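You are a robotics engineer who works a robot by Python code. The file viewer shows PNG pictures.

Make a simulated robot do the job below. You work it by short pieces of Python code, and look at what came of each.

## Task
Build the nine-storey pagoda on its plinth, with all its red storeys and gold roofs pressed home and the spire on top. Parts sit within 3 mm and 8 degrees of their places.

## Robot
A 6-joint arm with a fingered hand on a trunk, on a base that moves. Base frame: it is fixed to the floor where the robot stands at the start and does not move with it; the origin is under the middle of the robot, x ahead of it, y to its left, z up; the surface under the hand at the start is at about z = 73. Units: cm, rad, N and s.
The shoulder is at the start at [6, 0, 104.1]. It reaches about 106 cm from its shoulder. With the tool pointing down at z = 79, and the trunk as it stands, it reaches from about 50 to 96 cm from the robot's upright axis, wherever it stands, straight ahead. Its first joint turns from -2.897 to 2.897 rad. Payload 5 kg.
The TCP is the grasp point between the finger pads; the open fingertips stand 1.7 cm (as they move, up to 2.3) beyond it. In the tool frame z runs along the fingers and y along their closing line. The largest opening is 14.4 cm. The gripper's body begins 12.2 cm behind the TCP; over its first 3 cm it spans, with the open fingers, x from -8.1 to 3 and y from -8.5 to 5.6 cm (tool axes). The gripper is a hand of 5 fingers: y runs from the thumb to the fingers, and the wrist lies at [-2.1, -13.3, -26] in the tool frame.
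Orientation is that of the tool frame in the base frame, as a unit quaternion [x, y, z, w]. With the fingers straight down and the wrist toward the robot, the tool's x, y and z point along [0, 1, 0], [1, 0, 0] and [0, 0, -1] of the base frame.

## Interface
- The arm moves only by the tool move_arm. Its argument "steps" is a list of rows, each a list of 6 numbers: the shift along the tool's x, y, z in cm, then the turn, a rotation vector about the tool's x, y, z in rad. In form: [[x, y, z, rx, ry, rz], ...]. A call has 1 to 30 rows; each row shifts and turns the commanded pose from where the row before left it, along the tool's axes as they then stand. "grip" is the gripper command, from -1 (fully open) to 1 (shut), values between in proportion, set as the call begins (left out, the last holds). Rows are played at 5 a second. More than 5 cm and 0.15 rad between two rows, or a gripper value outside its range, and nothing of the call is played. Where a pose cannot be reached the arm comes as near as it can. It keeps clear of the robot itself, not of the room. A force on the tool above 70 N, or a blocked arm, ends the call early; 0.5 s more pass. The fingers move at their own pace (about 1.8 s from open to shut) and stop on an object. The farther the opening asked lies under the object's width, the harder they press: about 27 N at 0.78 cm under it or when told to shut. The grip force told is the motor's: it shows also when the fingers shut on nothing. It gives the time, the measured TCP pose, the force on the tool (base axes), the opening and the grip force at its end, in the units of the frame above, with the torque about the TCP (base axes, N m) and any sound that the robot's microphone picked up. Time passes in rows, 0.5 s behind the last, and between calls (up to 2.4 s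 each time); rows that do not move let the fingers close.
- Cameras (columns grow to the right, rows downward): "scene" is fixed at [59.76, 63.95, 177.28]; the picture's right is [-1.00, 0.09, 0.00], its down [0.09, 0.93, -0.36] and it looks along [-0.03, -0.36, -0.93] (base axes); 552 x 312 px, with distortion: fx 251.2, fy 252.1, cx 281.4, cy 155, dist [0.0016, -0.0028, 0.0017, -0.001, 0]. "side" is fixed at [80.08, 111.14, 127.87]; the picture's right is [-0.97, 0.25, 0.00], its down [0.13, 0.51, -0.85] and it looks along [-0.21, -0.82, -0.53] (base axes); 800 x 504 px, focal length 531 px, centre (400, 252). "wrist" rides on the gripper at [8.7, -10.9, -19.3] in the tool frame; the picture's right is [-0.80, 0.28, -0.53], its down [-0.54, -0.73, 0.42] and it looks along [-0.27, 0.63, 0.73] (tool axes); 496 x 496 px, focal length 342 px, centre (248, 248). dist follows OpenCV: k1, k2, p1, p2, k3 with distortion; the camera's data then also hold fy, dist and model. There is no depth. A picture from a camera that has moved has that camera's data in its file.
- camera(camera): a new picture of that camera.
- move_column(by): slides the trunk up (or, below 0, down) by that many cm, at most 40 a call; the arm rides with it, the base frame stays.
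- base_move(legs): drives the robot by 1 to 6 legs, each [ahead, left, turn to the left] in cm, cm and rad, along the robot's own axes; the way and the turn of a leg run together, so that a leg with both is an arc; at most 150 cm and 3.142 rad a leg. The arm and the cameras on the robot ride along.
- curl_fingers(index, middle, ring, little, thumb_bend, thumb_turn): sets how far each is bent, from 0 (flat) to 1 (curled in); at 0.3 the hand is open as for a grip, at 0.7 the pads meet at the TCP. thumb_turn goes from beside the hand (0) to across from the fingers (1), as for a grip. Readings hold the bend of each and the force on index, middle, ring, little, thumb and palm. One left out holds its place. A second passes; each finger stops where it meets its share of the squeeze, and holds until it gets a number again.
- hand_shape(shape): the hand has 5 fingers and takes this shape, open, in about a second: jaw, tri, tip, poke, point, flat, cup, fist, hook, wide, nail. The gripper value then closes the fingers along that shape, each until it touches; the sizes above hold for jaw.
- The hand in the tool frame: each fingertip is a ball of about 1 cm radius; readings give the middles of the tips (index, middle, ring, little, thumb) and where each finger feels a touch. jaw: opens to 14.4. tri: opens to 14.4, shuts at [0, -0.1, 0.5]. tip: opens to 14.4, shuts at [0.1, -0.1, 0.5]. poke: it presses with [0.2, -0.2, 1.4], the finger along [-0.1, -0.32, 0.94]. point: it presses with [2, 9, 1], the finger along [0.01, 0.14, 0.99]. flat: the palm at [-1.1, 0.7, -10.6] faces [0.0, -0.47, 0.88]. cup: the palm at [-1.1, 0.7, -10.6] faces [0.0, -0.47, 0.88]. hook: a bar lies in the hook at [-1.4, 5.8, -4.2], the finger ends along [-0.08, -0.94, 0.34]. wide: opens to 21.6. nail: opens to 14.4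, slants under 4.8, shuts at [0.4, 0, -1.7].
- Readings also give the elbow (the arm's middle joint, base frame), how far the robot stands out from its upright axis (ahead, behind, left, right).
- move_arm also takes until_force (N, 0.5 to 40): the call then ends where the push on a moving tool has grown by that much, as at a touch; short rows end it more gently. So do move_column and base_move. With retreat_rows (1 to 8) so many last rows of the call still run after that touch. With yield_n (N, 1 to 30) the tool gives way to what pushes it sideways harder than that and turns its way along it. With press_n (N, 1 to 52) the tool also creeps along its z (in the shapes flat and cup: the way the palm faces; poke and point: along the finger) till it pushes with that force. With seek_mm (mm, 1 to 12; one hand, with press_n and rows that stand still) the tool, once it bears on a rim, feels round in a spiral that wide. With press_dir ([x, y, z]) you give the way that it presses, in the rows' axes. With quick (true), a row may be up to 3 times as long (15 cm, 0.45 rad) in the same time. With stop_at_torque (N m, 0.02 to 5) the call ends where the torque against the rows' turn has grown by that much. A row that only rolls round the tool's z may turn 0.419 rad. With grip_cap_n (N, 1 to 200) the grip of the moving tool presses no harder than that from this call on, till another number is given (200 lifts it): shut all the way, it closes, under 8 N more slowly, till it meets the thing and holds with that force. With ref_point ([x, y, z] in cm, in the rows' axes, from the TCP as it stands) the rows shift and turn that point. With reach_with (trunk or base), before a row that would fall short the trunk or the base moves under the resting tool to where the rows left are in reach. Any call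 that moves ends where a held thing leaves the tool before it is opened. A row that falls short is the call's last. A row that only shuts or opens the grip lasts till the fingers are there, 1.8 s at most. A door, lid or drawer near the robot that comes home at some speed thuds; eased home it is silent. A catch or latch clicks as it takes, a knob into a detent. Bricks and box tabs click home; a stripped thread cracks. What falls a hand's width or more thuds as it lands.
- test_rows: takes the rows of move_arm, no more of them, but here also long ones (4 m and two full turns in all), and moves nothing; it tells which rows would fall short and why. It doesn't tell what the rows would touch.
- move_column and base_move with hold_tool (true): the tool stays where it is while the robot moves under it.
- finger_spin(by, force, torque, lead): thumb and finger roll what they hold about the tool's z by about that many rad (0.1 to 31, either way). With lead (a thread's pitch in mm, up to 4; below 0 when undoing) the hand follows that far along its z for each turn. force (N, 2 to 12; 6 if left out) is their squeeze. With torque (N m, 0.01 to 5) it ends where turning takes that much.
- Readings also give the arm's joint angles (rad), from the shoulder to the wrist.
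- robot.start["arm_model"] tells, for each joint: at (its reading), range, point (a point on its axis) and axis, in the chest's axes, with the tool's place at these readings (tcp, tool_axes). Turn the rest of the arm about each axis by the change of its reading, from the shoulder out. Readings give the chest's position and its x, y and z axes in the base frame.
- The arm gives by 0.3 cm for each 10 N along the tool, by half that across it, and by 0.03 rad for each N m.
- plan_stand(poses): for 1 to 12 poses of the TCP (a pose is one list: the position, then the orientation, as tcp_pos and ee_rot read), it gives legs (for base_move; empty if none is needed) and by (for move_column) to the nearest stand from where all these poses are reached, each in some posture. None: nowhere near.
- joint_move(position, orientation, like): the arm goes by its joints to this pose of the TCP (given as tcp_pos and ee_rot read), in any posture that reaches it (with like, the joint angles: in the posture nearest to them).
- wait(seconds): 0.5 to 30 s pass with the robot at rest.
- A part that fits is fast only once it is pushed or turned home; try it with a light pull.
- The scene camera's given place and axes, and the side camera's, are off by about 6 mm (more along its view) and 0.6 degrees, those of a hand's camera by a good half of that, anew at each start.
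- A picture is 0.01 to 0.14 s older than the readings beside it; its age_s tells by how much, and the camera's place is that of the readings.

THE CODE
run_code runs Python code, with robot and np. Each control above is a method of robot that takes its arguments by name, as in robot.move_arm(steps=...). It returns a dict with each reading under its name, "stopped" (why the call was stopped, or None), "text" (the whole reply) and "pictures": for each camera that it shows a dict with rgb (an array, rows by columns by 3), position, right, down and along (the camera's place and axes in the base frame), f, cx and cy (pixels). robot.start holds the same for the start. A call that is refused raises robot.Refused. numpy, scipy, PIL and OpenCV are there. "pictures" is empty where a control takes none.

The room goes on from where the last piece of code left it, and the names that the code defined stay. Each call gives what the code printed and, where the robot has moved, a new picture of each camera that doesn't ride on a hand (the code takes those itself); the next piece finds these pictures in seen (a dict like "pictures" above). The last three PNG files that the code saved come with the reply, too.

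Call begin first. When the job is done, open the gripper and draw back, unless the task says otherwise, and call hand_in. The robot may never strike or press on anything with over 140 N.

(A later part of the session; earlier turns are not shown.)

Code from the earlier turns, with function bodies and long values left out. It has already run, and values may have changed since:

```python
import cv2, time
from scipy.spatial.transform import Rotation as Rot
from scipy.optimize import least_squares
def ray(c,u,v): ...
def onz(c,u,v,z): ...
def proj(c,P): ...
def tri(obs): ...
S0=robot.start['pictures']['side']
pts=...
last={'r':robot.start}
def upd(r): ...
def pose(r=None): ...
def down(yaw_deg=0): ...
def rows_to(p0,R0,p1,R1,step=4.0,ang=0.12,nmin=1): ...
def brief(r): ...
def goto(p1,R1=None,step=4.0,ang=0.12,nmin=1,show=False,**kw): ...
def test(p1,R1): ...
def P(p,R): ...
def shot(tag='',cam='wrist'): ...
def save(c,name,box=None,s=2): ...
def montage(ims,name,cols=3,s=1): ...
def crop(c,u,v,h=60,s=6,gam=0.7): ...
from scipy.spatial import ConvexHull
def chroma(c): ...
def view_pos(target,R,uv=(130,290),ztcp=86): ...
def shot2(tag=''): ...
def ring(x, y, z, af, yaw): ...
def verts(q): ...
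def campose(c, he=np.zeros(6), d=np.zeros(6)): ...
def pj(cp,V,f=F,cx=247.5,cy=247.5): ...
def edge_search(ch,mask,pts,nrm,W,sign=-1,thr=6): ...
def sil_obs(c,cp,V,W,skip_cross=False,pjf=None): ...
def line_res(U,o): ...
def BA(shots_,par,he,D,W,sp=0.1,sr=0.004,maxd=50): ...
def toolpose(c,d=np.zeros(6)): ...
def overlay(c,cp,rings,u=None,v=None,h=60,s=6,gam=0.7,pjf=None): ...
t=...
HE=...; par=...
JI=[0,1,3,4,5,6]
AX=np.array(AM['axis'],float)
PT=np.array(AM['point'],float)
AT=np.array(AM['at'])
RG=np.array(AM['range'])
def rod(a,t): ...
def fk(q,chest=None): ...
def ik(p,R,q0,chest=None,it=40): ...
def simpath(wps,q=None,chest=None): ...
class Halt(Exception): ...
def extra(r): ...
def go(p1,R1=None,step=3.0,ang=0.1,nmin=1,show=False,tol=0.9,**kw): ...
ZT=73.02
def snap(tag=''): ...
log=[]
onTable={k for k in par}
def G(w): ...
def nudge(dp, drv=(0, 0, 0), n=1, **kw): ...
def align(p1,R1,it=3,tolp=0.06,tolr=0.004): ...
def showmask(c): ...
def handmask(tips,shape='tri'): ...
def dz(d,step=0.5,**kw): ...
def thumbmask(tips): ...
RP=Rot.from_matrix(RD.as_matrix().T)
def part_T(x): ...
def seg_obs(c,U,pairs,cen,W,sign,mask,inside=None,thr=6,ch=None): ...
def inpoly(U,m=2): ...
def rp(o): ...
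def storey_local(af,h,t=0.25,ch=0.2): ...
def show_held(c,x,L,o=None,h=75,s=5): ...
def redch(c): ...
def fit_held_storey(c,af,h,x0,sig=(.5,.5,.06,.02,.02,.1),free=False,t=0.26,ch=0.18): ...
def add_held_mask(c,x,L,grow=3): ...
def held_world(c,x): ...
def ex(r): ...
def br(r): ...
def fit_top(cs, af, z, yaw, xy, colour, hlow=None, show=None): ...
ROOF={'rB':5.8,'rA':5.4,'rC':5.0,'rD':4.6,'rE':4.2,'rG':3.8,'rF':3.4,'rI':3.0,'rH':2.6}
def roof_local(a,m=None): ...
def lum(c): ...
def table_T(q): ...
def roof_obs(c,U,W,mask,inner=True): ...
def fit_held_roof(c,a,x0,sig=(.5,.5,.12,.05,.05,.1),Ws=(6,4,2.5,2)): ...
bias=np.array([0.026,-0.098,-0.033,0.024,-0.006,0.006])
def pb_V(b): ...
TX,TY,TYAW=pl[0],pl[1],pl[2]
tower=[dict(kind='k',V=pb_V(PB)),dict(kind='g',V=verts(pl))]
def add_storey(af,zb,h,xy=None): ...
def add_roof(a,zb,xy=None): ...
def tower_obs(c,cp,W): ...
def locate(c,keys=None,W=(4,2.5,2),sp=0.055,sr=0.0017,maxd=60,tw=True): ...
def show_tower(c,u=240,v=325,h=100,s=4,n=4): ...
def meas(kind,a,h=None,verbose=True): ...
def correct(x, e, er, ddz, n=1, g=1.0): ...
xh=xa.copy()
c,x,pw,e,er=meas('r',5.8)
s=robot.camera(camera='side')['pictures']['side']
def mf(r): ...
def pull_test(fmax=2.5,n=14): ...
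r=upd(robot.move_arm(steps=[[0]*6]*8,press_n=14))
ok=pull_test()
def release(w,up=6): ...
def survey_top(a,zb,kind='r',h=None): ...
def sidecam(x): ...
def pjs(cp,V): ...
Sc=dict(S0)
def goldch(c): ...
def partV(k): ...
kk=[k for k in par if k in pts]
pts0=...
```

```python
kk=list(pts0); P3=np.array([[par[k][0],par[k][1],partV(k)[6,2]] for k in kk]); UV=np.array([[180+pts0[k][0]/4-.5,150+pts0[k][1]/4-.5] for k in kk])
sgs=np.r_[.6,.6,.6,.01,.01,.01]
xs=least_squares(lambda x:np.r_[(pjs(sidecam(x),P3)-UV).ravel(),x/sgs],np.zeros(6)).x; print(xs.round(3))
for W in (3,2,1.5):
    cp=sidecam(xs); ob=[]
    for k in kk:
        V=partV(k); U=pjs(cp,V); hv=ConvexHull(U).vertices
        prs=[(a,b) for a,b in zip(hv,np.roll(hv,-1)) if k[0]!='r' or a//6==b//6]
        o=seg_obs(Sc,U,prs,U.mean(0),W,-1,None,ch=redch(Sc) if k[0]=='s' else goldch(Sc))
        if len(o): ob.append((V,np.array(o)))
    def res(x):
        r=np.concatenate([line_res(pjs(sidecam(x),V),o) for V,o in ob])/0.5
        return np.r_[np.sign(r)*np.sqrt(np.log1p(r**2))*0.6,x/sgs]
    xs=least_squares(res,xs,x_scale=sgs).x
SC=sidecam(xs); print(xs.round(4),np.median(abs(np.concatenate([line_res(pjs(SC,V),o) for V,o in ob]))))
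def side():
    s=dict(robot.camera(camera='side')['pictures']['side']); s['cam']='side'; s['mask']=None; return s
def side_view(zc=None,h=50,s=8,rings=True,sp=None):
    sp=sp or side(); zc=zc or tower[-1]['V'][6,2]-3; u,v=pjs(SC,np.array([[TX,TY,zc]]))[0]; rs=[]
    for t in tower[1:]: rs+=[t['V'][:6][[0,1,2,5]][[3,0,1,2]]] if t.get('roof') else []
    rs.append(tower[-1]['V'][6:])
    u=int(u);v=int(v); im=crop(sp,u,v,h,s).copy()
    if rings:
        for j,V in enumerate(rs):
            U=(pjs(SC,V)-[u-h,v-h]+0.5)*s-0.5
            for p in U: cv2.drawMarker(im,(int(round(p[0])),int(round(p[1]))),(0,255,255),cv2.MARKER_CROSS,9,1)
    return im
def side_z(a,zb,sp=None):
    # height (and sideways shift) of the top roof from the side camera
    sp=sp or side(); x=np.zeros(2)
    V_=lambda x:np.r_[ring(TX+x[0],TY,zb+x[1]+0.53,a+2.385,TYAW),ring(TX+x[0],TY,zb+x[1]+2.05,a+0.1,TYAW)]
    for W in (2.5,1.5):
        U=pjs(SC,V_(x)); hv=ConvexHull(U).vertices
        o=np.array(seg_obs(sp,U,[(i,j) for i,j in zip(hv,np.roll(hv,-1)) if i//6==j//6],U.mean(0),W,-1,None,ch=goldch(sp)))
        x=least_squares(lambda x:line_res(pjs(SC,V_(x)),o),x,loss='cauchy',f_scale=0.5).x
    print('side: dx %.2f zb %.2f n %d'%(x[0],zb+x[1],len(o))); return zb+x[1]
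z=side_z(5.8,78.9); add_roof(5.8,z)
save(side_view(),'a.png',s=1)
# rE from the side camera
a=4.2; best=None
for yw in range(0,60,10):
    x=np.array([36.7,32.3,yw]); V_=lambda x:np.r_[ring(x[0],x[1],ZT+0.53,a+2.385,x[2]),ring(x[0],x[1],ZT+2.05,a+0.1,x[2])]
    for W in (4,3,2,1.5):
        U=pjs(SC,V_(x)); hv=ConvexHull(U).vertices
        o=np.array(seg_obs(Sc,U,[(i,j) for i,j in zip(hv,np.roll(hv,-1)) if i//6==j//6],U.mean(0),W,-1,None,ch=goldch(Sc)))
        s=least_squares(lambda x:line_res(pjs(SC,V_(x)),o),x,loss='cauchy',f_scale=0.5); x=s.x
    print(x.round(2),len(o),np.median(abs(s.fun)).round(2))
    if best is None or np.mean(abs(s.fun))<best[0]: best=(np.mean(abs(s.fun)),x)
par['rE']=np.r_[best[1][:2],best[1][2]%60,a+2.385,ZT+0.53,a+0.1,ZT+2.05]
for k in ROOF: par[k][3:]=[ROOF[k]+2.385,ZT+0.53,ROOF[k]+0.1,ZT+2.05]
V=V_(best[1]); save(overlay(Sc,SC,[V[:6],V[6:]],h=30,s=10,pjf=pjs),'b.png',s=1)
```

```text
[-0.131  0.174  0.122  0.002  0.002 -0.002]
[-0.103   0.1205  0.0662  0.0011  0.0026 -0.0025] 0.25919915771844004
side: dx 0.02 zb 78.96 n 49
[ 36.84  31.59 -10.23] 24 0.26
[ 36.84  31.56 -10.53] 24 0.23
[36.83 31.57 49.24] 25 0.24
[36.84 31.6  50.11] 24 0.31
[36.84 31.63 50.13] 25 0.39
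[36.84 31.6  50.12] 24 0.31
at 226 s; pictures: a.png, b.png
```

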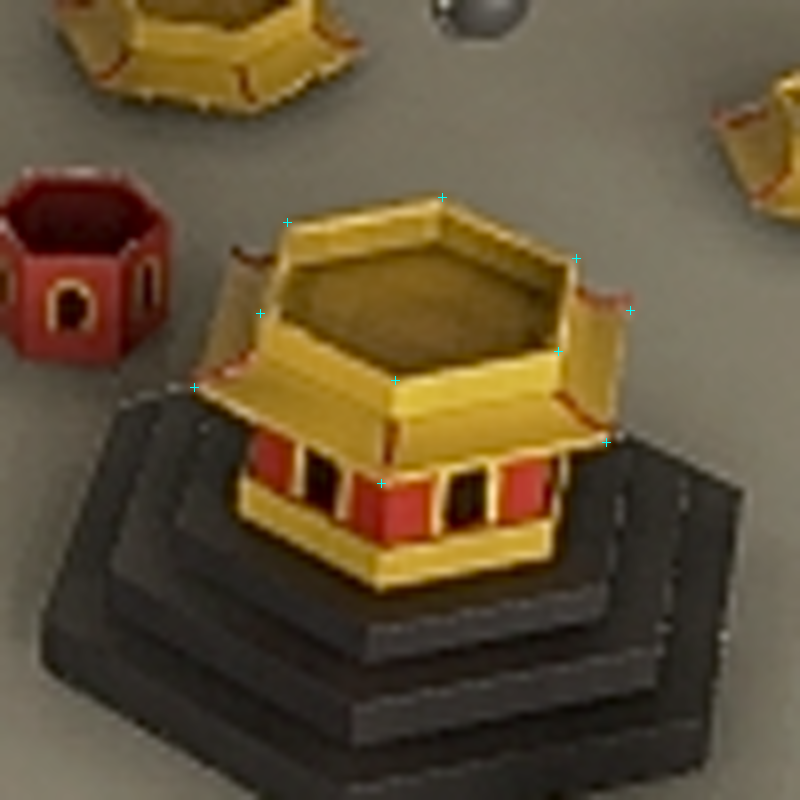

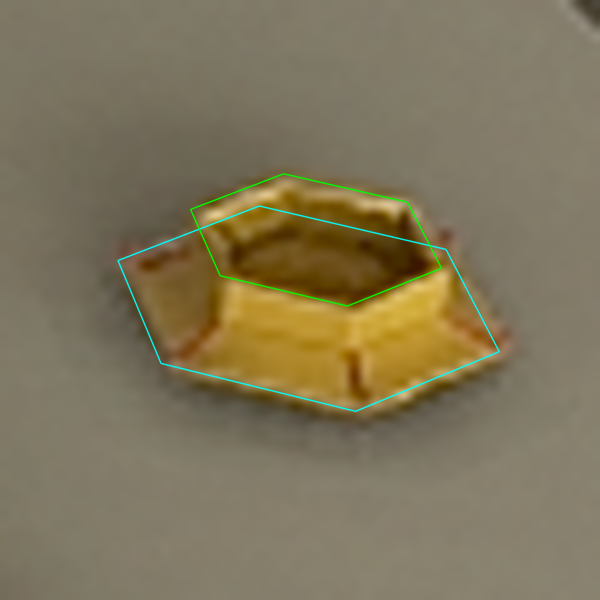

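```python
def joint_pts(q,chest=None):
    Rm=np.eye(3);t=np.zeros(3);pt=[]
    for j in JI:
        pt.append(Rm@PT[j]+t); Rj=rod(AX[j],q[j]-AT[j]); t=Rm@(PT[j]-Rj@PT[j])+t; Rm=Rm@Rj
    cpos,cax=chest or (np.array(last['r']['chest position']),np.array(last['r']['chest axes']).T)
    return np.array(pt)@cax.T+cpos
CAPS=[((1.2,4.5,0.5),(1.5,6.5,-5),1.3),((1.5,6.5,-5),(1.2,5,-11),1.5),((-1.3,4.5,0.5),(-1.3,6.5,-5),1.3),((0,-4.5,0.5),(0.5,-7,-6),1.4),((0.5,-7,-6),(0.5,-6,-14),2.4),
((-4,-1,-8),(-4,3,-7),1.4),((-6.5,-1,-8.5),(-6.5,3,-8),1.6),((-2.3,3,-12),(-2.1,-8,-20),5.0),((-2.1,-8,-20),(-2.1,-13.3,-26),5),((8.7,-10.9,-19.3),(9.5,-12.5,-21.5),3.2)]
def clearance(q,top,chest=None):
    p,R,_=fk(q,chest); J=joint_pts(q,chest); caps=[(p+R@np.array(a),p+R@np.array(b),r) for a,b,r in CAPS]+[(J[4],J[3],6),(J[3],J[2],6.5),(J[2],J[1],7)]
    best=(99,-1)
    for i,(a,b,r) in enumerate(caps):
        Q=a+np.linspace(0,1,12)[:,None]*(b-a); rad=np.clip(4.9-(Q[:,2]-79)*0.065,3,4.9)
        dr=np.maximum(np.hypot(Q[:,0]-TX,Q[:,1]-TY)-rad,0); dzz=np.maximum(Q[:,2]-top,0); d=(np.hypot(dr,dzz)-r).min()
        if d<best[0]: best=(round(float(d),1),i)
    return best
SEQ=['sA','rB','sC','rA','sB','rC','sD','rD','sF','rE','sE','rG','sG','rF','sI','rI','sH','rH','spire']
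STO={k:5.78-0.4*i for i,k in enumerate(['sA','sC','sB','sD','sF','sE','sG','sI','sH'])}
HH={k:3.08-0.075*i for i,k in enumerate(STO)}
tops={};zb=76.3
for k in SEQ[:-1]:
    if k[0]=='s': tops[k]=zb+0.8; t=zb+HH[k]
    else: tops[k]=t; zb=t-0.43+1.27
tops['spire']=zb+0.8
par['spire']=np.array([91.6,-6.5,0,2.2,ZT,2.2,ZT+1.2])
def options(k,xy=None,chest=None,top=None):
    q=par[k]; xy=q[:2] if xy is None else xy; cp=(chest or (np.array(last['r']['chest position']),))[0]; az=np.degrees(np.arctan2(xy[1]-cp[1],xy[0]-cp[0])); out=[]
    for m in range(-4,3):
        yw=q[2]%60+60*m
        if abs(yw-az)>100: continue
        qq,e=ik(np.r_[xy,75.4],down(yw),[-np.radians(az),0.6,0,1.7,-1 if yw<az else 1,0.9,1.5 if yw<az else -1.5],chest,it=150)
        marg=np.minimum(qq-RG[:,0],RG[:,1]-qq)[JI].min()
        out.append(f"yaw {yw:.0f} (rel {yw-az:.0f}) e{e:.1f} m{marg:.2f} j5 {qq[5]:.2f} clr {clearance(qq,top or tops[k],chest)}")
    return out
for k in SEQ[2:]:
    print(k,par[k][:3].round(1),'top',round(tops[k],1)); print('    '+'\n    '.join(options(k)))
```

```text
sC [87.6 34.4 59.2] top 81.0
    yaw -61 (rel -70) e0.6 m-0.10 j5 1.75 clr (14.7, 11)
    yaw -1 (rel -10) e0.0 m1.04 j5 0.47 clr (20.7, 9)
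    yaw 59 (rel 50) e0.0 m0.32 j5 1.27 clr (22.9, 9)
rA [75.1 47.6 52.7] top 83.2
    yaw -67 (rel -88) e0.0 m0.78 j5 1.60 clr (9.2, 6)
    yaw -7 (rel -28) e0.0 m1.09 j5 0.51 clr (8.2, 4)
    yaw 53 (rel 32) e0.0 m1.18 j5 0.62 clr (9.1, 9)
    yaw 113 (rel 92) e1.0 m-0.12 j5 2.06 clr (11.7, 1)
sB [86.9 47.6 24.4] top 84.9
    yaw -36 (rel -53) e0.0 m0.30 j5 1.33 clr (14.1, 10)
    yaw 24 (rel 7) e0.0 m0.84 j5 0.57 clr (16.4, 9)
    yaw 84 (rel 67) e5.6 m0.47 j5 1.36 clr (14.8, 9)
rC [75.8 17.4 25.5] top 87.0
    yaw -94 (rel -93) e0.0 m1.03 j5 1.52 clr (19.7, 10)
    yaw -34 (rel -33) e0.0 m0.91 j5 0.51 clr (17.2, 9)
    yaw 26 (rel 27) e0.0 m0.99 j5 0.50 clr (20.1, 9)
    yaw 86 (rel 87) e0.0 m0.59 j5 1.56 clr (23.6, 1)
sD [52.3 59.2 58.5] top 88.6
    yaw -61 (rel -98) e0.0 m1.11 j5 1.47 clr (1.4, 7)
    yaw -1 (rel -38) e0.0 m0.63 j5 0.60 clr (1.6, 6)
    yaw 59 (rel 22) e0.0 m0.60 j5 0.30 clr (1.9, 7)
    yaw 119 (rel 82) e0.0 m0.60 j5 1.20 clr (1.0, 4)
rD [50.5 21.8 59.9] top 90.7
    yaw -60 (rel -62) e0.0 m0.25 j5 0.82 clr (3.5, 9)
    yaw -0 (rel -2) e0.0 m-0.36 j5 0.29 clr (13.3, 9)
    yaw 60 (rel 58) e0.0 m0.34 j5 0.80 clr (10.4, 1)
sF [65.4  3.  36.9] top 92.3
    yaw -83 (rel -69) e0.0 m0.84 j5 0.98 clr (22.1, 10)
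    yaw -23 (rel -9) e0.0 m0.57 j5 0.09 clr (22.0, 9)
    yaw 37 (rel 51) e0.0 m0.87 j5 0.83 clr (33.9, 1)
rE [36.8 31.6 49.5] top 94.3
    yaw -71 (rel -88) e0.0 m0.12 j5 1.05 clr (4.9, 9)
    yaw -11 (rel -28) e0.0 m-0.24 j5 0.55 clr (10.1, 1)
    yaw 49 (rel 32) e0.0 m-0.17 j5 0.57 clr (8.5, 2)
    yaw 109 (rel 92) e0.0 m0.15 j5 1.05 clr (7.9, 6)
sE [57.  32.7 11. ] top 95.9
    yaw -49 (rel -62) e0.0 m0.50 j5 0.86 clr (-3.2, 9)
    yaw 11 (rel -2) e0.0 m-0.25 j5 0.18 clr (3.4, 9)
    yaw 71 (rel 58) e0.0 m0.59 j5 0.82 clr (0.7, 1)
rG [ 73.2 -11.6  42.8] top 97.9
    yaw -77 (rel -54) e0.0 m1.17 j5 0.89 clr (33.6, 10)
    yaw -17 (rel 6) e0.0 m1.07 j5 0.27 clr (38.1, 9)
    yaw 43 (rel 66) e0.0 m0.86 j5 1.29 clr (39.9, 12)
sG [50.5  9.3 10.3] top 99.5
    yaw -110 (rel -98) e0.0 m0.53 j5 1.19 clr (12.9, 10)
    yaw -50 (rel -38) e0.0 m0.13 j5 0.53 clr (13.3, 9)
    yaw 10 (rel 22) e0.0 m0.16 j5 0.43 clr (25.6, 9)
    yaw 70 (rel 82) e0.0 m0.35 j5 1.10 clr (22.7, 1)
rF [79.6 66.8 25. ] top 101.3
    yaw -35 (rel -66) e4.0 m0.47 j5 1.39 clr (4.8, 10)
    yaw 25 (rel -6) e0.0 m0.73 j5 0.63 clr (1.4, 10)
    yaw 85 (rel 54) e4.5 m0.47 j5 1.20 clr (-0.3, 10)
sI [ 56.9 -13.4  50.9] top 103.0
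    yaw -129 (rel -99) e0.0 m1.07 j5 1.38 clr (34.3, 10)
    yaw -69 (rel -39) e0.0 m0.60 j5 0.51 clr (36.3, 10)
    yaw -9 (rel 21) e0.0 m0.63 j5 0.39 clr (40.5, 9)
    yaw 51 (rel 81) e0.0 m0.53 j5 1.28 clr (42.3, 12)
rI [74.8 -0.4 53.8] top 104.7
    yaw -66 (rel -51) e0.0 m1.10 j5 0.81 clr (24.2, 10)
    yaw -6 (rel 9) e0.0 m0.97 j5 0.26 clr (29.0, 9)
    yaw 54 (rel 69) e0.0 m0.86 j5 1.27 clr (35.5, 12)
sH [85.7 56.  21.4] top 106.4
    yaw -39 (rel -61) e3.3 m0.47 j5 1.33 clr (-4.5, 10)
    yaw 21 (rel -1) e0.0 m0.71 j5 0.63 clr (-2.9, 10)
    yaw 81 (rel 59) e5.6 m0.47 j5 1.25 clr (2.3, 10)
rH [75.6 30.8 26.6] top 108.0
    yaw -33 (rel -42) e0.0 m0.99 j5 0.68 clr (1.9, 10)
    yaw 27 (rel 18) e0.0 m0.95 j5 0.35 clr (6.1, 9)
    yaw 87 (rel 78) e0.0 m0.74 j5 1.38 clr (16.0, 1)
spire [91.6 -6.5  0. ] top 109.7
    yaw -60 (rel -44) e1.9 m0.47 j5 1.07 clr (24.6, 12)
    yaw 0 (rel 16) e1.0 m0.32 j5 0.91 clr (30.5, 12)
    yaw 60 (rel 76) e11.5 m0.47 j5 1.46 clr (33.1, 12)
at 226 s; pictures: none, as the robot has not moved
```

```python
onTable.add('rE')
def ttop(): return float(tower[-1]['V'][:,2].max())
def check(wps,minclr=2.0):
    q=np.array(last['r']['joint angles']); p0,R0,_=fk(q); R0=Rot.from_matrix(R0); worst=(99,-1)
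    for p1,R1 in wps:
        p1=np.array(p1,float); rv=(R0.inv()*R1).as_rotvec(); n=int(max(1,np.linalg.norm(p1-p0)/1.5,np.linalg.norm(rv)/0.04))
        for i in range(1,n+1):
            q,e=ik(p0+(p1-p0)*i/n,R0*Rot.from_rotvec(rv*i/n),q); worst=min(worst,clearance(q,ttop()))
        p0,R0=p1,R1
    s=simpath(wps); s['clr']=worst
    if s['marg']<0.05 or s['sing']<0.2 or s['err']>0.1 or worst[0]<minclr: raise Halt(f'bad path {s}')
    return s
def travel(p1,R1,via=(),zs=None,minclr=2.0,step=3.0):
    p0,R0=pose(); zs=zs or max(ttop()+7,86); zs=max(zs,p1[2])
    wps=[(np.r_[p0[:2],zs],R0)]+[(np.r_[v[0],v[1],zs],down(v[2])) for v in via]+[(np.r_[p1[0],p1[1],zs],R1),(np.array(p1,float),R1)]
    if abs(p0[2]-zs)<0.5: wps=wps[1:]
    if abs(p1[2]-zs)<0.01: wps=wps[:-1]
    s=check(wps,minclr)
    for p,R in wps: go(p,R,step=step)
    return s
def align(p1,R1,it=2,tolp=0.08,tolr=0.007,verbose=False):
    for i in range(it+1):
        c=snap('al'); pt,Rt=toolpose(c,locate(c)); e=np.array(p1)-pt; er=(R1*Rt.inv()).as_rotvec()
        if (abs(e[:2]).max()<tolp and abs(e[2])<0.08 and abs(er).max()<tolr) or i==it: break
        if np.linalg.norm(e)>1.2: raise Halt('far')
        nudge(e,er*0.8)
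    print('  aligned',i,e.round(2),(er*1e3).round(0))
    return c,pt,Rt
def expected(c,k,yaw):
    pt,Rt=toolpose(c,c['d']); p,R=table_T([par[k][0],par[k][1],yaw]); return np.r_[Rt.inv().apply(p-pt),(Rt.inv()*R*RP.inv()).as_rotvec()]
def near_yaw(k,yaw): return par[k][2]+60*round((yaw-par[k][2])/60)
def pick_storey(k,yaw,via=(),cap=18,gh=2.45,minclr=2.0):
    global xh,bias
    q=par[k]; a,h=STO[k],HH[k]; yaw=near_yaw(k,yaw); Rg=down(yaw)
    if last['r']['shape']!='tri': raise Halt('shape')
    upd(robot.move_arm(steps=[[0]*6],grip=G(a+2.2)))
    print(travel([q[0],q[1],79],Rg,via,minclr=minclr))
    c,pt,Rt=align([q[0],q[1],79],Rg,it=1)
    r=dz(ZT+gh+0.2-pt[2],0.5,until_force=4)
    if r['stopped']: raise Halt(br(r))
    c,pt,Rt=align([q[0],q[1],ZT+gh],Rg,it=2); xe=expected(c,k,yaw)
    upd(robot.move_arm(steps=[[0]*6],grip=G(a+0.5)))
    r=upd(robot.move_arm(steps=[[0]*6]*3,grip=1,grip_cap_n=cap)); print('grip',br(r))
    onTable.discard(k)
    dz(1.5,0.5); r=dz(4,1); r=upd(robot.wait(seconds=1)); print('lift',br(r))
    c=snap('held'); bias=np.zeros(6)
    x,sd,mad,o=fit_held_storey(c,a,h,xe,sig=(.4,.4,.05,.015,.015,.1)); xh=x[:6].copy(); print('exp',xe.round(3),'fit',xh.round(3),'mad',mad.round(2),len(o))
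    return show_held(c,x,storey_local(a,h),o,h=60,s=5)
def set_down(k,xy,yaw,via=(),w=None):
    p,R=part_T(xh-bias); Rt=Rot.from_euler('z',yaw,degrees=True)*R.inv(); pt=np.r_[xy,ZT]-Rt.apply(p)
    print(travel(pt+[0,0,1.5],Rt,via)); c,p1,_=align(pt+[0,0,0.6],Rt,it=1)
    r=dz(-1.0,0.1,until_force=2.5); print('down',br(r))
    if not r['stopped']: raise Halt('no touch')
    release(w,5)
    par[k][:3]=[xy[0],xy[1],yaw%60]
def refit(k,cs):
    # fit x,y,yaw of a part on the table from pictures located by everything else
    for c in cs: locate(c,onTable-{k})
    cps=[campose(c,HE,c['d']) for c in cs]; q=par[k].copy()
    for W in (6,4,2.5,2):
        ob=[(cp,np.array(sil_obs(c,cp,verts(q),W,skip_cross=k[0]=='r'))) for c,cp in zip(cs,cps)]; ob=[(cp,o) for cp,o in ob if len(o)]
        s=least_squares(lambda t:np.concatenate([line_res(pj(cp,verts(np.r_[t,q[3:]])),o) for cp,o in ob]),q[:3],loss='cauchy',f_scale=W/4); q[:3]=s.x
    print('refit',k,par[k][:3].round(2),'->',q[:3].round(2),'mad',np.median(abs(s.fun)).round(2),len(s.fun)); par[k]=q; onTable.add(k)
    V=verts(q); return overlay(cs[0],cps[0],[V[:6],V[6:]],h=60,s=5)
im=pick_storey('sH',21,via=[(62,42,-20)]); save(im,'a.png',s=1.5)
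```

```text
{'q': array([-0.41,  1.16,  0.  ,  0.75, -0.21,  0.69, -0.12]), 'marg': np.float64(0.41), 'sing': np.float64(0.6), 'err': np.float64(0.0), 'clr': (5.1, 3)}
  aligned 1 [-0.1  -0.06 -0.09] [-3.  1.  3.]
  aligned 2 [0.03 0.02 0.04] [ 0.  1. -6.]
grip p=[85.51 55.92 75.42] F=[0.02, -0.21, 0.27] T=[0.0, 0.01, 0.01] w=1.98 ff=[2.9, 4.4, 0.0, 0.0, 7.5, 0.0]  touch: [[0.57, 0.91, 0.46], [-1.05, 1.25, 0.53], -, -, [-0.18, -1.26, 0.38]]
lift p=[85.39 56.05 80.87] F=[0.23, 0.13, -0.04] T=[0.06, -0.03, 0.0] w=1.7 ff=[3.8, 12.2, 0.0, 0.1, 15.2, 0.0]  touch: [[0.83, 0.76, 0.52], [-1.06, 1.27, 0.51], -, -, [-0.22, -1.22, 0.38]]
exp [0.009 0.035 2.413 0.    0.    0.006] fit [-0.182  0.023  2.413  0.002  0.01   0.183] mad 0.27 39
at 244 s; pictures: scene, side, a.png
```

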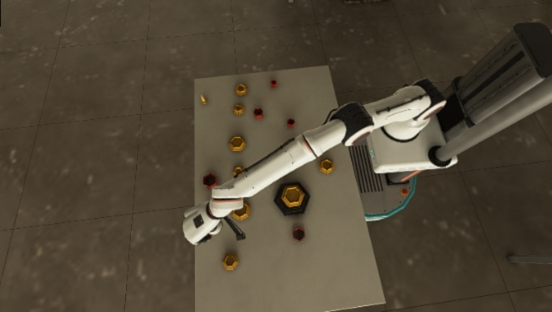

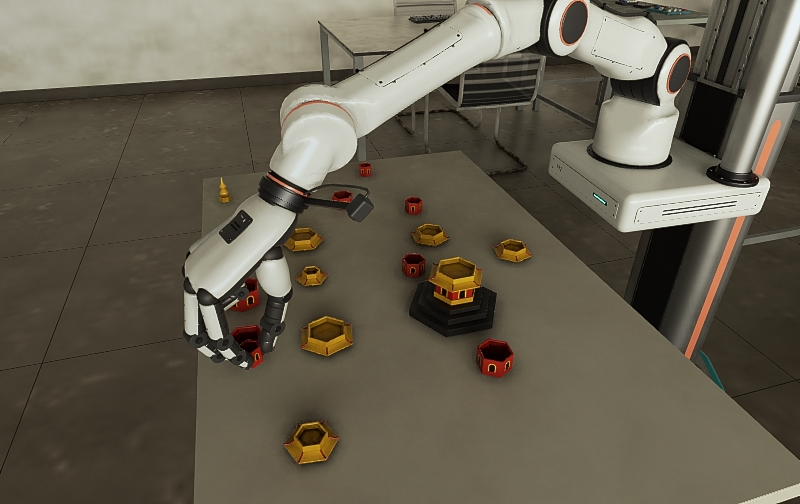

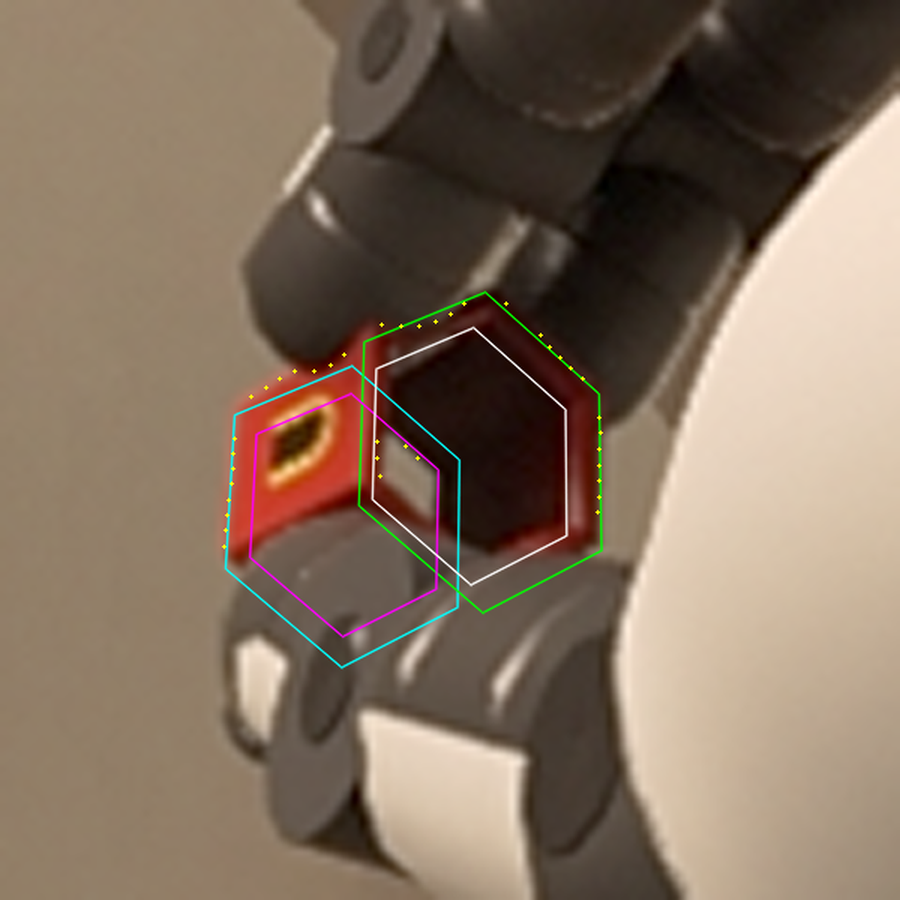

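```python
set_down('sH',(83,8),-45,via=[(78,35,0)],w=4.5)
c1=snap(); go(view_pos([83,8,74],down(-30),(150,290),84),down(-30)); c2=snap()
save(refit('sH',[c2,c1]),'a.png',s=1)
```

```text
{'q': array([ 0.08,  0.87,  0.  ,  1.32, -0.87,  0.55,  0.95]), 'marg': np.float64(0.67), 'sing': np.float64(0.49), 'err': np.float64(0.0), 'clr': (17.7, 3)}
  aligned 1 [ 0.05 -0.01 -0.17] [-4. -3.  3.]
down p=[83.43  8.5  75.22] F=[-0.1, 0.0, 0.8] T=[-0.01, -0.01, 0.0] w=1.84 ff=[1.8, 15.2, 0.0, 0.1, 15.9, 0.1] STOP:stopped in row 10: the force on the tool changed by as much  touch: [[0.7, 0.79, 0.45], [-1.01, 1.28, 0.38], -, -, [-0.2, -1.11, 0.38]]
rel p=[83.43  8.5  75.2 ] F=[0.03, 0.08, 0.43] T=[0.01, -0.01, -0.01] w=4.69 ff=[0.0, 0.0, 0.0, 0.1, 0.0, 0.1]  
refit sH [83.  8. 15.] -> [83.08  8.28 11.55] mad 0.21 45
at 259 s; pictures: scene, side, a.png
```

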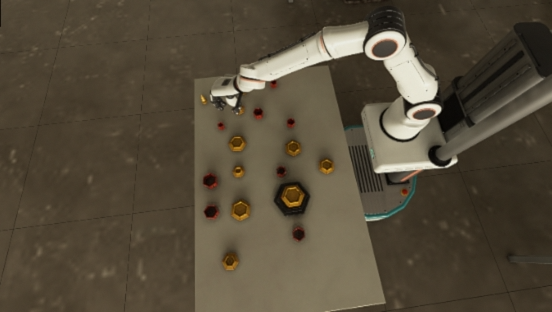

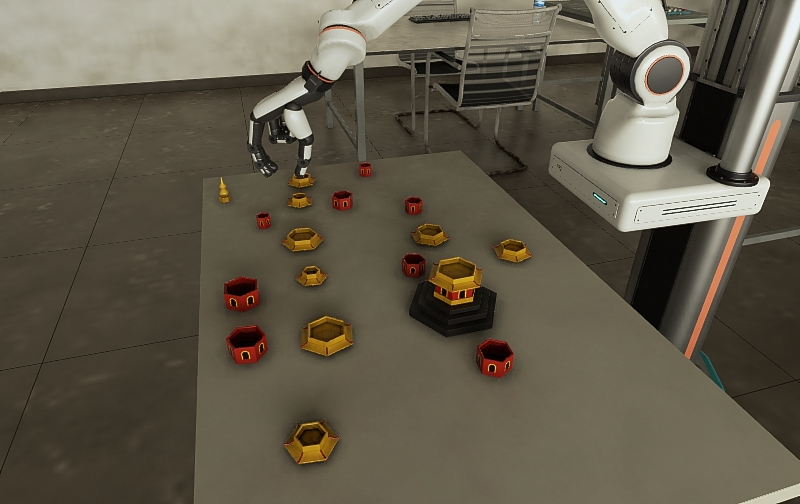

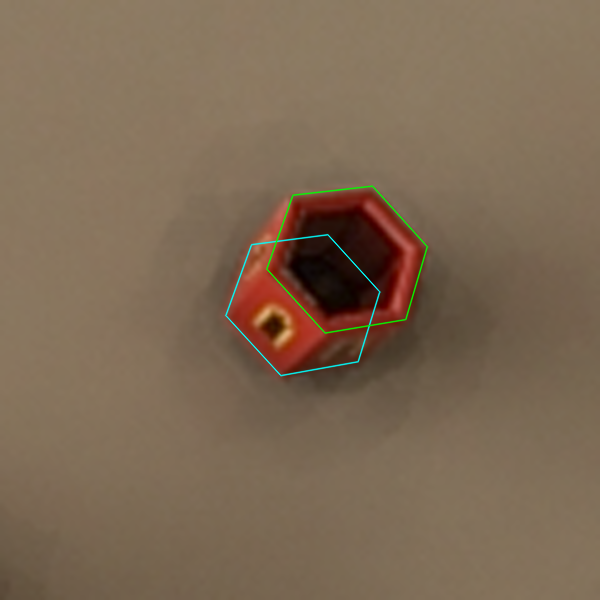

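```python
for c in log[-10:]:
    print(c['tag'],c['tcp'],toolpose(c)[0].round(2),c['fk'][0].round(2), toolpose(c,c['d'])[0].round(2) if 'd' in c else None, Rot.from_quat(c['q']).as_matrix()[:,2].round(3))
```

```text
al [85.48 56.11 78.81] [85.55 56.11 78.74] [85.4  56.13 78.9 ] [85.68 56.11 78.88] [-0.001  0.003 -1.   ]
al [85.86 56.07 79.04] [85.79 55.99 79.13] [85.65 55.89 79.21] [85.78 56.01 79.09] [ 0.002  0.003 -1.   ]
al [85.85 55.9  75.66] [85.77 55.82 75.58] [85.67 55.82 75.69] [85.91 55.83 75.66] [ 0.002  0.003 -1.   ]
al [85.49 56.05 75.49] [85.67 56.12 75.49] [85.53 55.99 75.7 ] [85.64 56.07 75.55] [ 0.002  0.003 -1.   ]
al [85.53 55.92 75.37] [85.62 55.78 75.37] [85.47 55.85 75.42] [85.64 55.93 75.43] [ 0.002 -0.001 -1.   ]
held [85.39 56.05 80.87] [85.71 56.09 80.97] [85.47 55.94 81.01] None [ 0.002 -0.001 -1.   ]
al [83.16  8.09 76.82] [82.97  8.03 76.95] [82.91  7.9  76.91] [82.98  8.1  76.91] [-0.007 -0.004 -1.   ]
al [83.07  8.28 76.16] [83.06  8.09 76.17] [83.09  8.07 76.11] [83.05  8.19 76.2 ] [-0.007 -0.004 -1.   ]
 [83.22  8.24 80.17] [83.22  8.33 80.13] [83.09  8.2  80.24] [83.19  8.38 80.18] [-0.006 -0.005 -1.   ]
 [77.41  5.13 84.05] [77.4   5.03 84.  ] [77.35  4.96 84.13] [77.41  5.07 84.07] [ 0.  0. -1.]
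at 259 s; pictures: none, as the robot has not moved
```

```python
def caps_for(w):
    y=w/2+1.1
    return [((0.6,y,0.5),(1.2,y+2.0,-5),1.5),((1.2,y+2.0,-5),(1.2,5,-11),1.5),((-1.3,y,0.5),(-1.3,y+2,-5),1.3),((0,-y,0.5),(0.5,-y-2.0,-6),1.5),((0.5,-y-2,-6),(0.5,-6,-14),2.2)]
def pick_storey(k,yaw,via=(),cap=18,gh=2.45,minclr=2.0,shape='tri',op=2.0):
    global xh,bias
    q=par[k]; a,h=STO[k],HH[k]; yaw=near_yaw(k,yaw); Rg=down(yaw)
    if last['r']['shape']!=shape: upd(robot.hand_shape(shape=shape))
    upd(robot.move_arm(steps=[[0]*6],grip=G(a+op))); CAPS[:5]=caps_for(a+op)
    check_pose=None
    print(travel([q[0],q[1],79],Rg,via,minclr=minclr)); check([([q[0],q[1],75.3],Rg)],minclr)
    c,pt,Rt=align([q[0],q[1],79],Rg,it=1)
    r=dz(ZT+gh+0.2-pt[2],0.5,until_force=4)
    if r['stopped']: raise Halt(br(r))
    c,pt,Rt=align([q[0],q[1],ZT+gh],Rg,it=2); xe=expected(c,k,yaw)
    upd(robot.move_arm(steps=[[0]*6],grip=G(a+0.5)))
    r=upd(robot.move_arm(steps=[[0]*6]*4,grip=1,grip_cap_n=cap)); r=upd(robot.wait(seconds=1)); print('grip',br(r))
    onTable.discard(k)
    dz(1.5,0.5); r=dz(4,1); r=upd(robot.wait(seconds=1)); print('lift',br(r))
    c=snap('held'); bias=np.zeros(6)
    x,sd,mad,o=fit_held_storey(c,a,h,xe,sig=(.4,.4,.05,.015,.015 if shape=='tri' else .03,.1)); xh=x[:6].copy(); print('exp',xe.round(3),'fit',xh.round(3),'mad',mad.round(2),len(o))
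    return show_held(c,x,storey_local(a,h),o,h=60,s=5)
im=pick_storey('sE',-49,shape='tip',op=1.5,cap=15,minclr=1.0); save(im,'a.png',s=1.5)
```

```text
{'q': array([-0.49,  0.41,  0.  ,  2.07, -1.23,  0.91,  1.88]), 'marg': np.float64(0.5), 'sing': np.float64(0.46), 'err': np.float64(0.0), 'clr': (2.3, 3)}
Traceback (most recent call last):
  File "code44", line 23, in <module>
    im=pick_storey('sE',-49,shape='tip',op=1.5,cap=15,minclr=1.0); save(im,'a.png',s=1.5)
  File "code44", line 11, in pick_storey
    print(travel([q[0],q[1],79],Rg,via,minclr=minclr)); check([([q[0],q[1],75.3],Rg)],minclr)
                                                        ~~~~~^^^^^^^^^^^^^^^^^^^^^^^^^^^^^^^^
  File "code41", line 12, in check
    if s['marg']<0.05 or s['sing']<0.2 or s['err']>0.1 or worst[0]<minclr: raise Halt(f'bad path {s}')
                                                                           ^^^^^^^^^^^^^^^^^^^^^^^^^^^
Halt: bad path {'q': array([-0.49,  0.49,  0.  ,  2.07, -1.29,  0.85,  1.99]), 'marg': np.float64(0.49), 'sing': np.float64(0.85), 'err': np.float64(0.0), 'clr': (0.6, 4)}
at 267 s; pictures: scene, side
```

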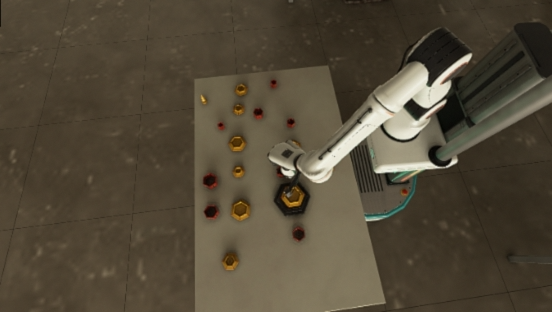

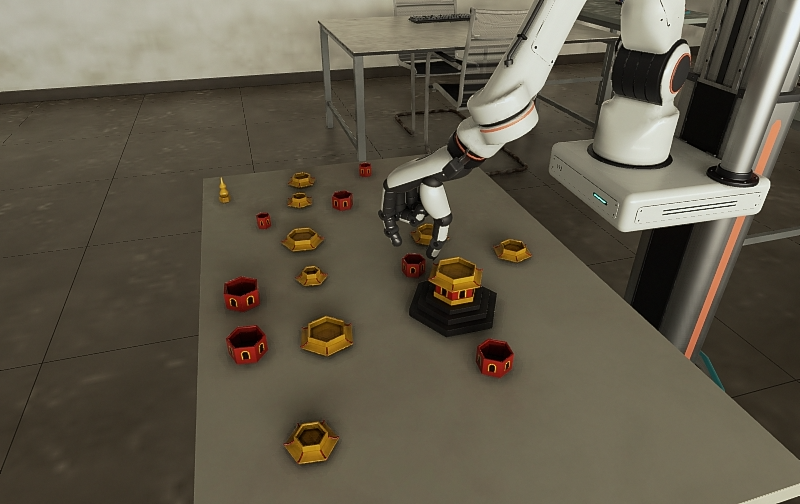

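```python
def pick_storey(k,yaw,via=(),cap=18,gh=2.45,minclr=2.0,shape='tri',op=2.0,trav=True):
    global xh,bias
    q=par[k]; a,h=STO[k],HH[k]; yaw=near_yaw(k,yaw); Rg=down(yaw)
    if trav:
        if last['r']['shape']!=shape: upd(robot.hand_shape(shape=shape))
        upd(robot.move_arm(steps=[[0]*6],grip=G(a+op))); CAPS[:5]=caps_for(a+op)
        print(travel([q[0],q[1],79],Rg,via,minclr=minclr))
    check([([q[0],q[1],75.3],Rg)],minclr)
    c,pt,Rt=align([q[0],q[1],79],Rg,it=1)
    r=dz(ZT+gh+0.2-pt[2],0.5,until_force=4)
    if r['stopped']: raise Halt(br(r))
    c,pt,Rt=align([q[0],q[1],ZT+gh],Rg,it=2); xe=expected(c,k,yaw)
    upd(robot.move_arm(steps=[[0]*6],grip=G(a+0.5)))
    r=upd(robot.move_arm(steps=[[0]*6]*4,grip=1,grip_cap_n=cap)); r=upd(robot.wait(seconds=1)); print('grip',br(r))
    onTable.discard(k)
    dz(1.5,0.5); r=dz(4,1); r=upd(robot.wait(seconds=1)); print('lift',br(r))
    c=snap('held'); bias=np.zeros(6)
    x,sd,mad,o=fit_held_storey(c,a,h,xe,sig=(.4,.4,.05,.015,.015 if shape=='tri' else .03,.1)); xh=x[:6].copy(); print('exp',xe.round(3),'fit',xh.round(3),'mad',mad.round(2),len(o))
    return show_held(c,x,storey_local(a,h),o,h=60,s=5)
im=pick_storey('sE',-49,shape='tip',op=1.5,cap=15,minclr=0.3,trav=False); save(im,'a.png',s=1.5)
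```

```text
aligned 1 [-0.06 -0.03  0.04] [-2. -6.  1.]
  aligned 2 [-0.04 -0.01 -0.02] [3. 2. 2.]
grip p=[57.13 32.77 75.43] F=[0.11, 0.07, 0.19] T=[0.03, -0.01, 0.01] w=3.4 ff=[12.6, 0.0, 0.0, 0.0, 12.6, 0.0]  touch: [[-0.01, 2.01, 0.53], -, -, -, [0.01, -1.85, 0.34]]
lift p=[56.85 32.5  81.03] F=[0.07, 0.01, -0.12] T=[-0.01, 0.02, -0.03] w=3.4 ff=[12.5, 0.0, 0.0, 0.1, 12.5, 0.1]  touch: [[0.0, 1.99, 0.5], -, -, -, [-0.1, -1.86, 0.45]]
exp [-0.035 -0.025  2.469  0.004  0.    -0.002] fit [-0.074  0.001  2.492  0.009  0.006 -0.013] mad 0.14 69
at 279 s; pictures: scene, side, a.png
```

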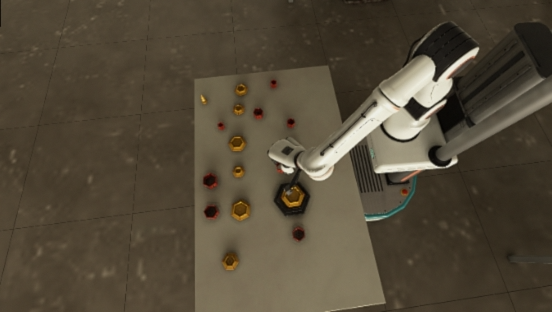

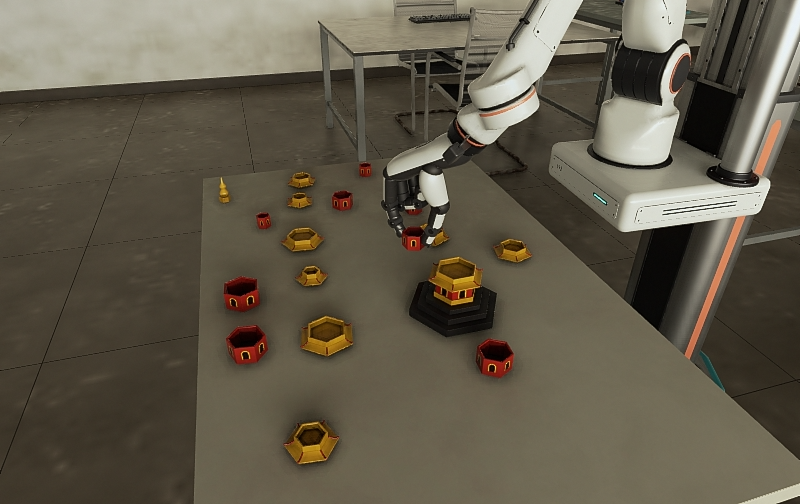

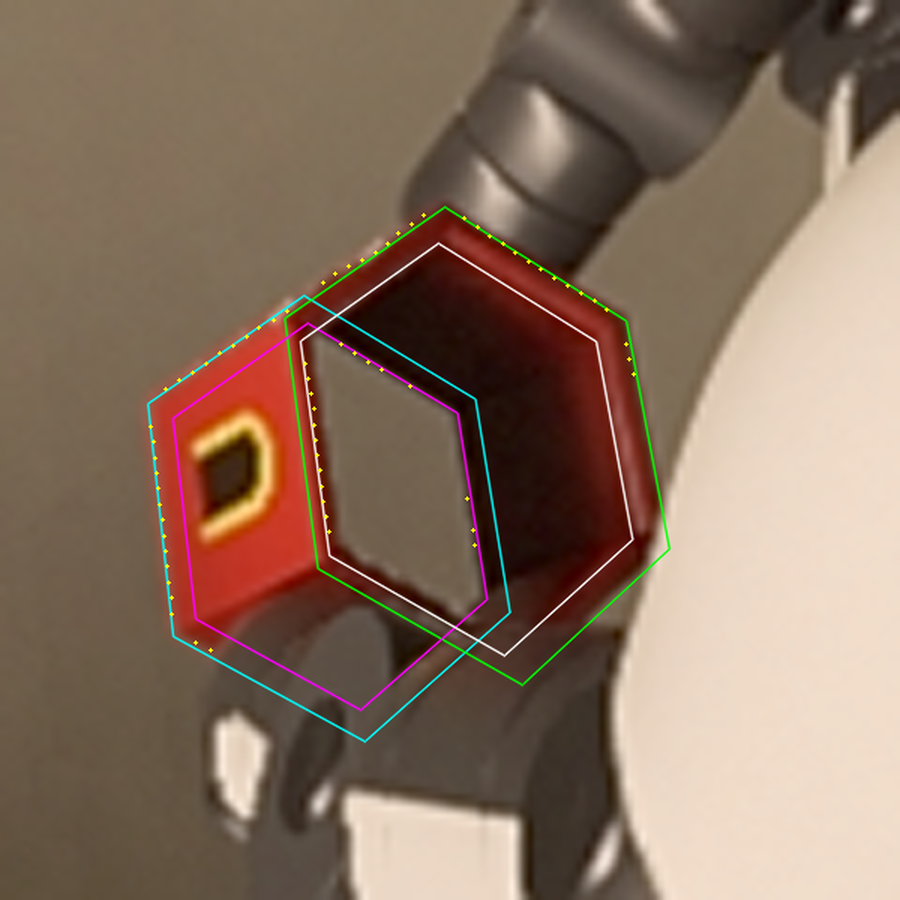

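```python
def after_down(k,yaw):
    c1=snap(); p=view_pos([par[k][0],par[k][1],74],down(yaw),(190,300),84); check([(p,down(yaw))]); go(p,down(yaw)); c2=snap()
    return refit(k,[c2,c1])
set_down('sE',(54,-2),-68,w=5.5); i1=after_down('sE',-68)
i2=pick_storey('sD',-1,via=[(58,25,-40),(55,50,-15)],shape='tri',op=1.8,cap=18,minclr=1.5)
montage([i1,i2],'a.png',2)
```

```text
{'q': array([ 0.23,  0.39,  0.  ,  2.19, -1.47,  0.64,  1.95]), 'marg': np.float64(0.37), 'sing': np.float64(0.64), 'err': np.float64(0.0), 'clr': (3.5, 3)}
  aligned 1 [-0.02  0.01 -0.02] [5. 1. 1.]
down p=[54.17 -2.01 75.44] F=[0.3, 0.5, 0.1] T=[0.0, 0.0, 0.0] w=3.36 ff=[12.6, 0.0, 0.0, 0.0, 12.7, 0.1] STOP:stopped in row 8: the force on the tool changed by as much a touch: [[0.0, 2.01, 0.5], -, -, -, [0.03, -1.85, 0.41]]
rel p=[54.18 -2.01 75.44] F=[0.19, -0.08, 0.08] T=[0.0, -0.01, -0.02] w=5.56 ff=[0.0, 0.0, 0.0, 0.1, 0.1, 0.0]  
refit sE [54. -2. 52.] -> [54.13 -2.03 51.53] mad 0.08 72
{'q': array([-0.86,  0.5 ,  0.  ,  1.93, -1.27,  0.63,  1.65]), 'marg': np.float64(0.26), 'sing': np.float64(0.63), 'err': np.float64(0.0), 'clr': (5.0, 3)}
  aligned 1 [ 0.01  0.   -0.01] [ 2. -1. -4.]
  aligned 1 [-0.01  0.08 -0.02] [1. 6. 5.]
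grip p=[52.22 59.17 75.42] F=[0.31, 0.05, 0.23] T=[0.02, 0.02, 0.0] w=4.16 ff=[8.7, 7.4, 0.0, 0.0, 16.0, 0.0]  touch: [[1.23, 2.4, 0.49], [-1.18, 2.39, 0.54], -, -, [-0.08, -2.24, 0.4]]
lift p=[52.17 59.36 80.98] F=[0.05, 0.3, -0.16] T=[0.0, -0.02, 0.04] w=4.16 ff=[8.7, 7.4, 0.0, 0.1, 16.0, 0.0]  touch: [[1.2, 2.41, 0.55], [-1.24, 2.38, 0.59], -, -, [0.02, -2.2, 0.43]]
exp [ 0.082 -0.033  2.474  0.006  0.001 -0.005] fit [ 0.092  0.068  2.47   0.03   0.003 -0.016] mad 0.11 109
at 314 s; pictures: scene, side, a.png
```

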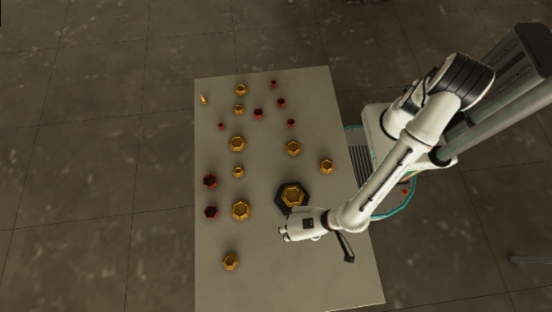

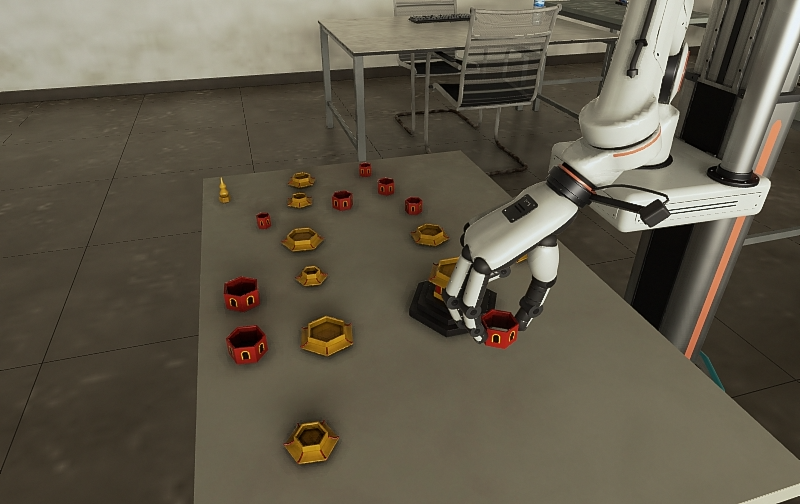

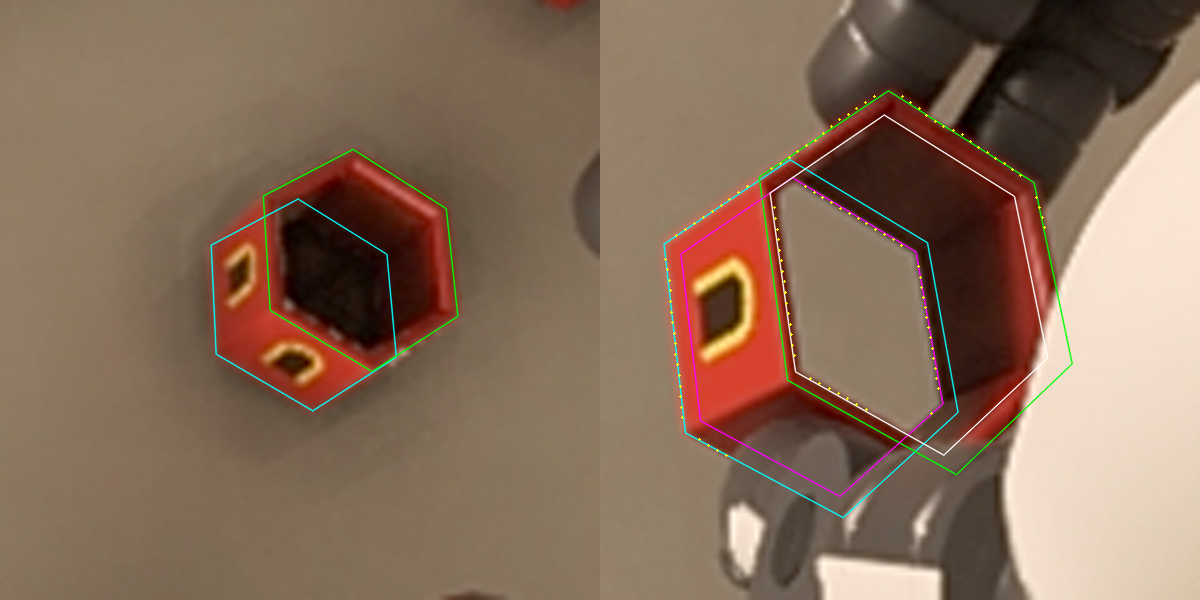

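```python
xh[3]=0.012
set_down('sD',(63,14),-55,w=6.5,via=[(57,40,-25)]); i1=after_down('sD',-55)
def pick_roof(k,yaw,via=(),cap=12,zg=75.42,shape='tri',minclr=2.0,dth=0.25,trav=True):
    global xh,bias
    q=par[k]; a=ROOF[k]; yaw=near_yaw(k,yaw); Rg=down(yaw)*Rot.from_rotvec([-dth/(a+1.8),0,0])
    if trav:
        if last['r']['shape']!=shape: upd(robot.hand_shape(shape=shape))
        upd(robot.move_arm(steps=[[0]*6],grip=G(a+2.5))); CAPS[:5]=caps_for(a+2.5)
        print(travel([q[0],q[1],78.5],Rg,via,minclr=minclr))
    check([([q[0],q[1],75.3],Rg)],minclr)
    c,pt,Rt=align([q[0],q[1],78.5],Rg,it=1)
    r=upd(robot.move_arm(steps=[[0]*6],grip=G(a+1.1)))
    r=dz(zg+0.35-pt[2],0.5,until_force=3)
    if r['stopped']: raise Halt(br(r))
    c,pt,Rt=align([q[0],q[1],zg],Rg,it=3,tolp=0.08); xe=expected(c,k,yaw)
    xf=fit_held_roof(c,a,xe,sig=(.2,.2,.02,.003,.003,.05),Ws=(3,2.5,2))[0]; bias=xf-xe; print('bias',bias.round(3))
    r=upd(robot.move_arm(steps=[[0]*6]*4,grip=1,grip_cap_n=cap)); r=upd(robot.wait(seconds=1)); print('grip',br(r))
    onTable.discard(k)
    dz(0.8,0.2); r=upd(robot.wait(seconds=1.5)); print('lift',br(r))
    c=snap('held')
    x,sd,mad,o=fit_held_roof(c,a,xf,sig=(.3,.4,.04,.012,.012,.08)); xh=x[:6].copy(); print('exp',xe.round(3),'fit',(xh-bias).round(3),'mad',mad.round(2),len(o))
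    x2=fit_held_roof(c,a,xf,sig=(.3,.4,.15,.08,.08,.08))[0]; print('free',(x2-bias).round(3))
    return show_held(c,x,roof_local(a),o,h=75,s=4)
i2=pick_roof('rF',25,via=[(68,40,-15)],shape='tip',cap=12)
montage([i1,i2],'a.png',2); s=side(); u,v=pjs(SC,np.array([[79.6,66.7,76]]))[0]; save(crop(s,u,v,50,6),'b.png',s=1)
```

```text
{'q': array([-0.09,  0.49,  0.  ,  2.01, -1.34,  0.73,  1.85]), 'marg': np.float64(0.48), 'sing': np.float64(0.66), 'err': np.float64(0.0), 'clr': (5.0, 3)}
  aligned 1 [ 0.06  0.04 -0.02] [-2.  2. -0.]
down p=[62.75 14.03 75.39] F=[0.3, 0.5, 0.3] T=[-0.03, -0.05, 0.02] w=4.08 ff=[8.3, 7.2, 0.1, 0.1, 15.4, 0.0] STOP:stopped in row 9: the force on the tool changed by as much a touch: [[1.21, 2.32, 0.65], [-1.34, 2.45, 0.49], -, -, [-0.01, -2.13, 0.48]]
rel p=[62.74 14.02 75.38] F=[0.04, 0.04, 0.14] T=[-0.01, 0.0, -0.02] w=6.42 ff=[0.0, 0.0, 0.1, 0.0, 0.0, 0.0]  
refit sD [63. 14.  5.] -> [62.8  14.    5.36] mad 0.08 97
{'q': array([-0.57,  1.1 ,  0.  ,  0.88, -0.32,  0.55,  0.12]), 'marg': np.float64(0.44), 'sing': np.float64(0.55), 'err': np.float64(0.0), 'clr': (8.1, 3)}
  aligned 1 [-0.05  0.04 -0.14] [-1.  2.  5.]
  aligned 2 [ 0.03 -0.03  0.04] [ 1.  0. -5.]
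bias [ 0.014  0.008  0.004 -0.    -0.001  0.018]
grip p=[79.56 66.79 75.45] F=[-0.32, 0.08, 1.12] T=[0.0, 0.03, -0.03] w=3.12 ff=[11.3, 0.1, 0.0, 0.1, 10.5, 0.0]  touch: [[0.02, 2.04, 0.65], -, -, -, [-0.23, -1.92, 0.99]]
lift p=[79.58 66.76 76.22] F=[-0.11, -0.1, -0.51] T=[0.0, -0.04, 0.03] w=3.09 ff=[10.8, 0.0, 0.1, 0.0, 10.4, 0.0]  touch: [[-0.02, 2.11, 0.57], -, -, -, [-0.18, -1.89, 0.75]]
exp [-0.032 -0.098  2.363  0.048  0.001  0.005] fit [-0.071  0.16   2.368  0.044 -0.011  0.003] mad 0.29 93
free [-0.114  0.21   2.438  0.046 -0.04   0.006]
at 349 s; pictures: scene, side, a.png, b.png
```

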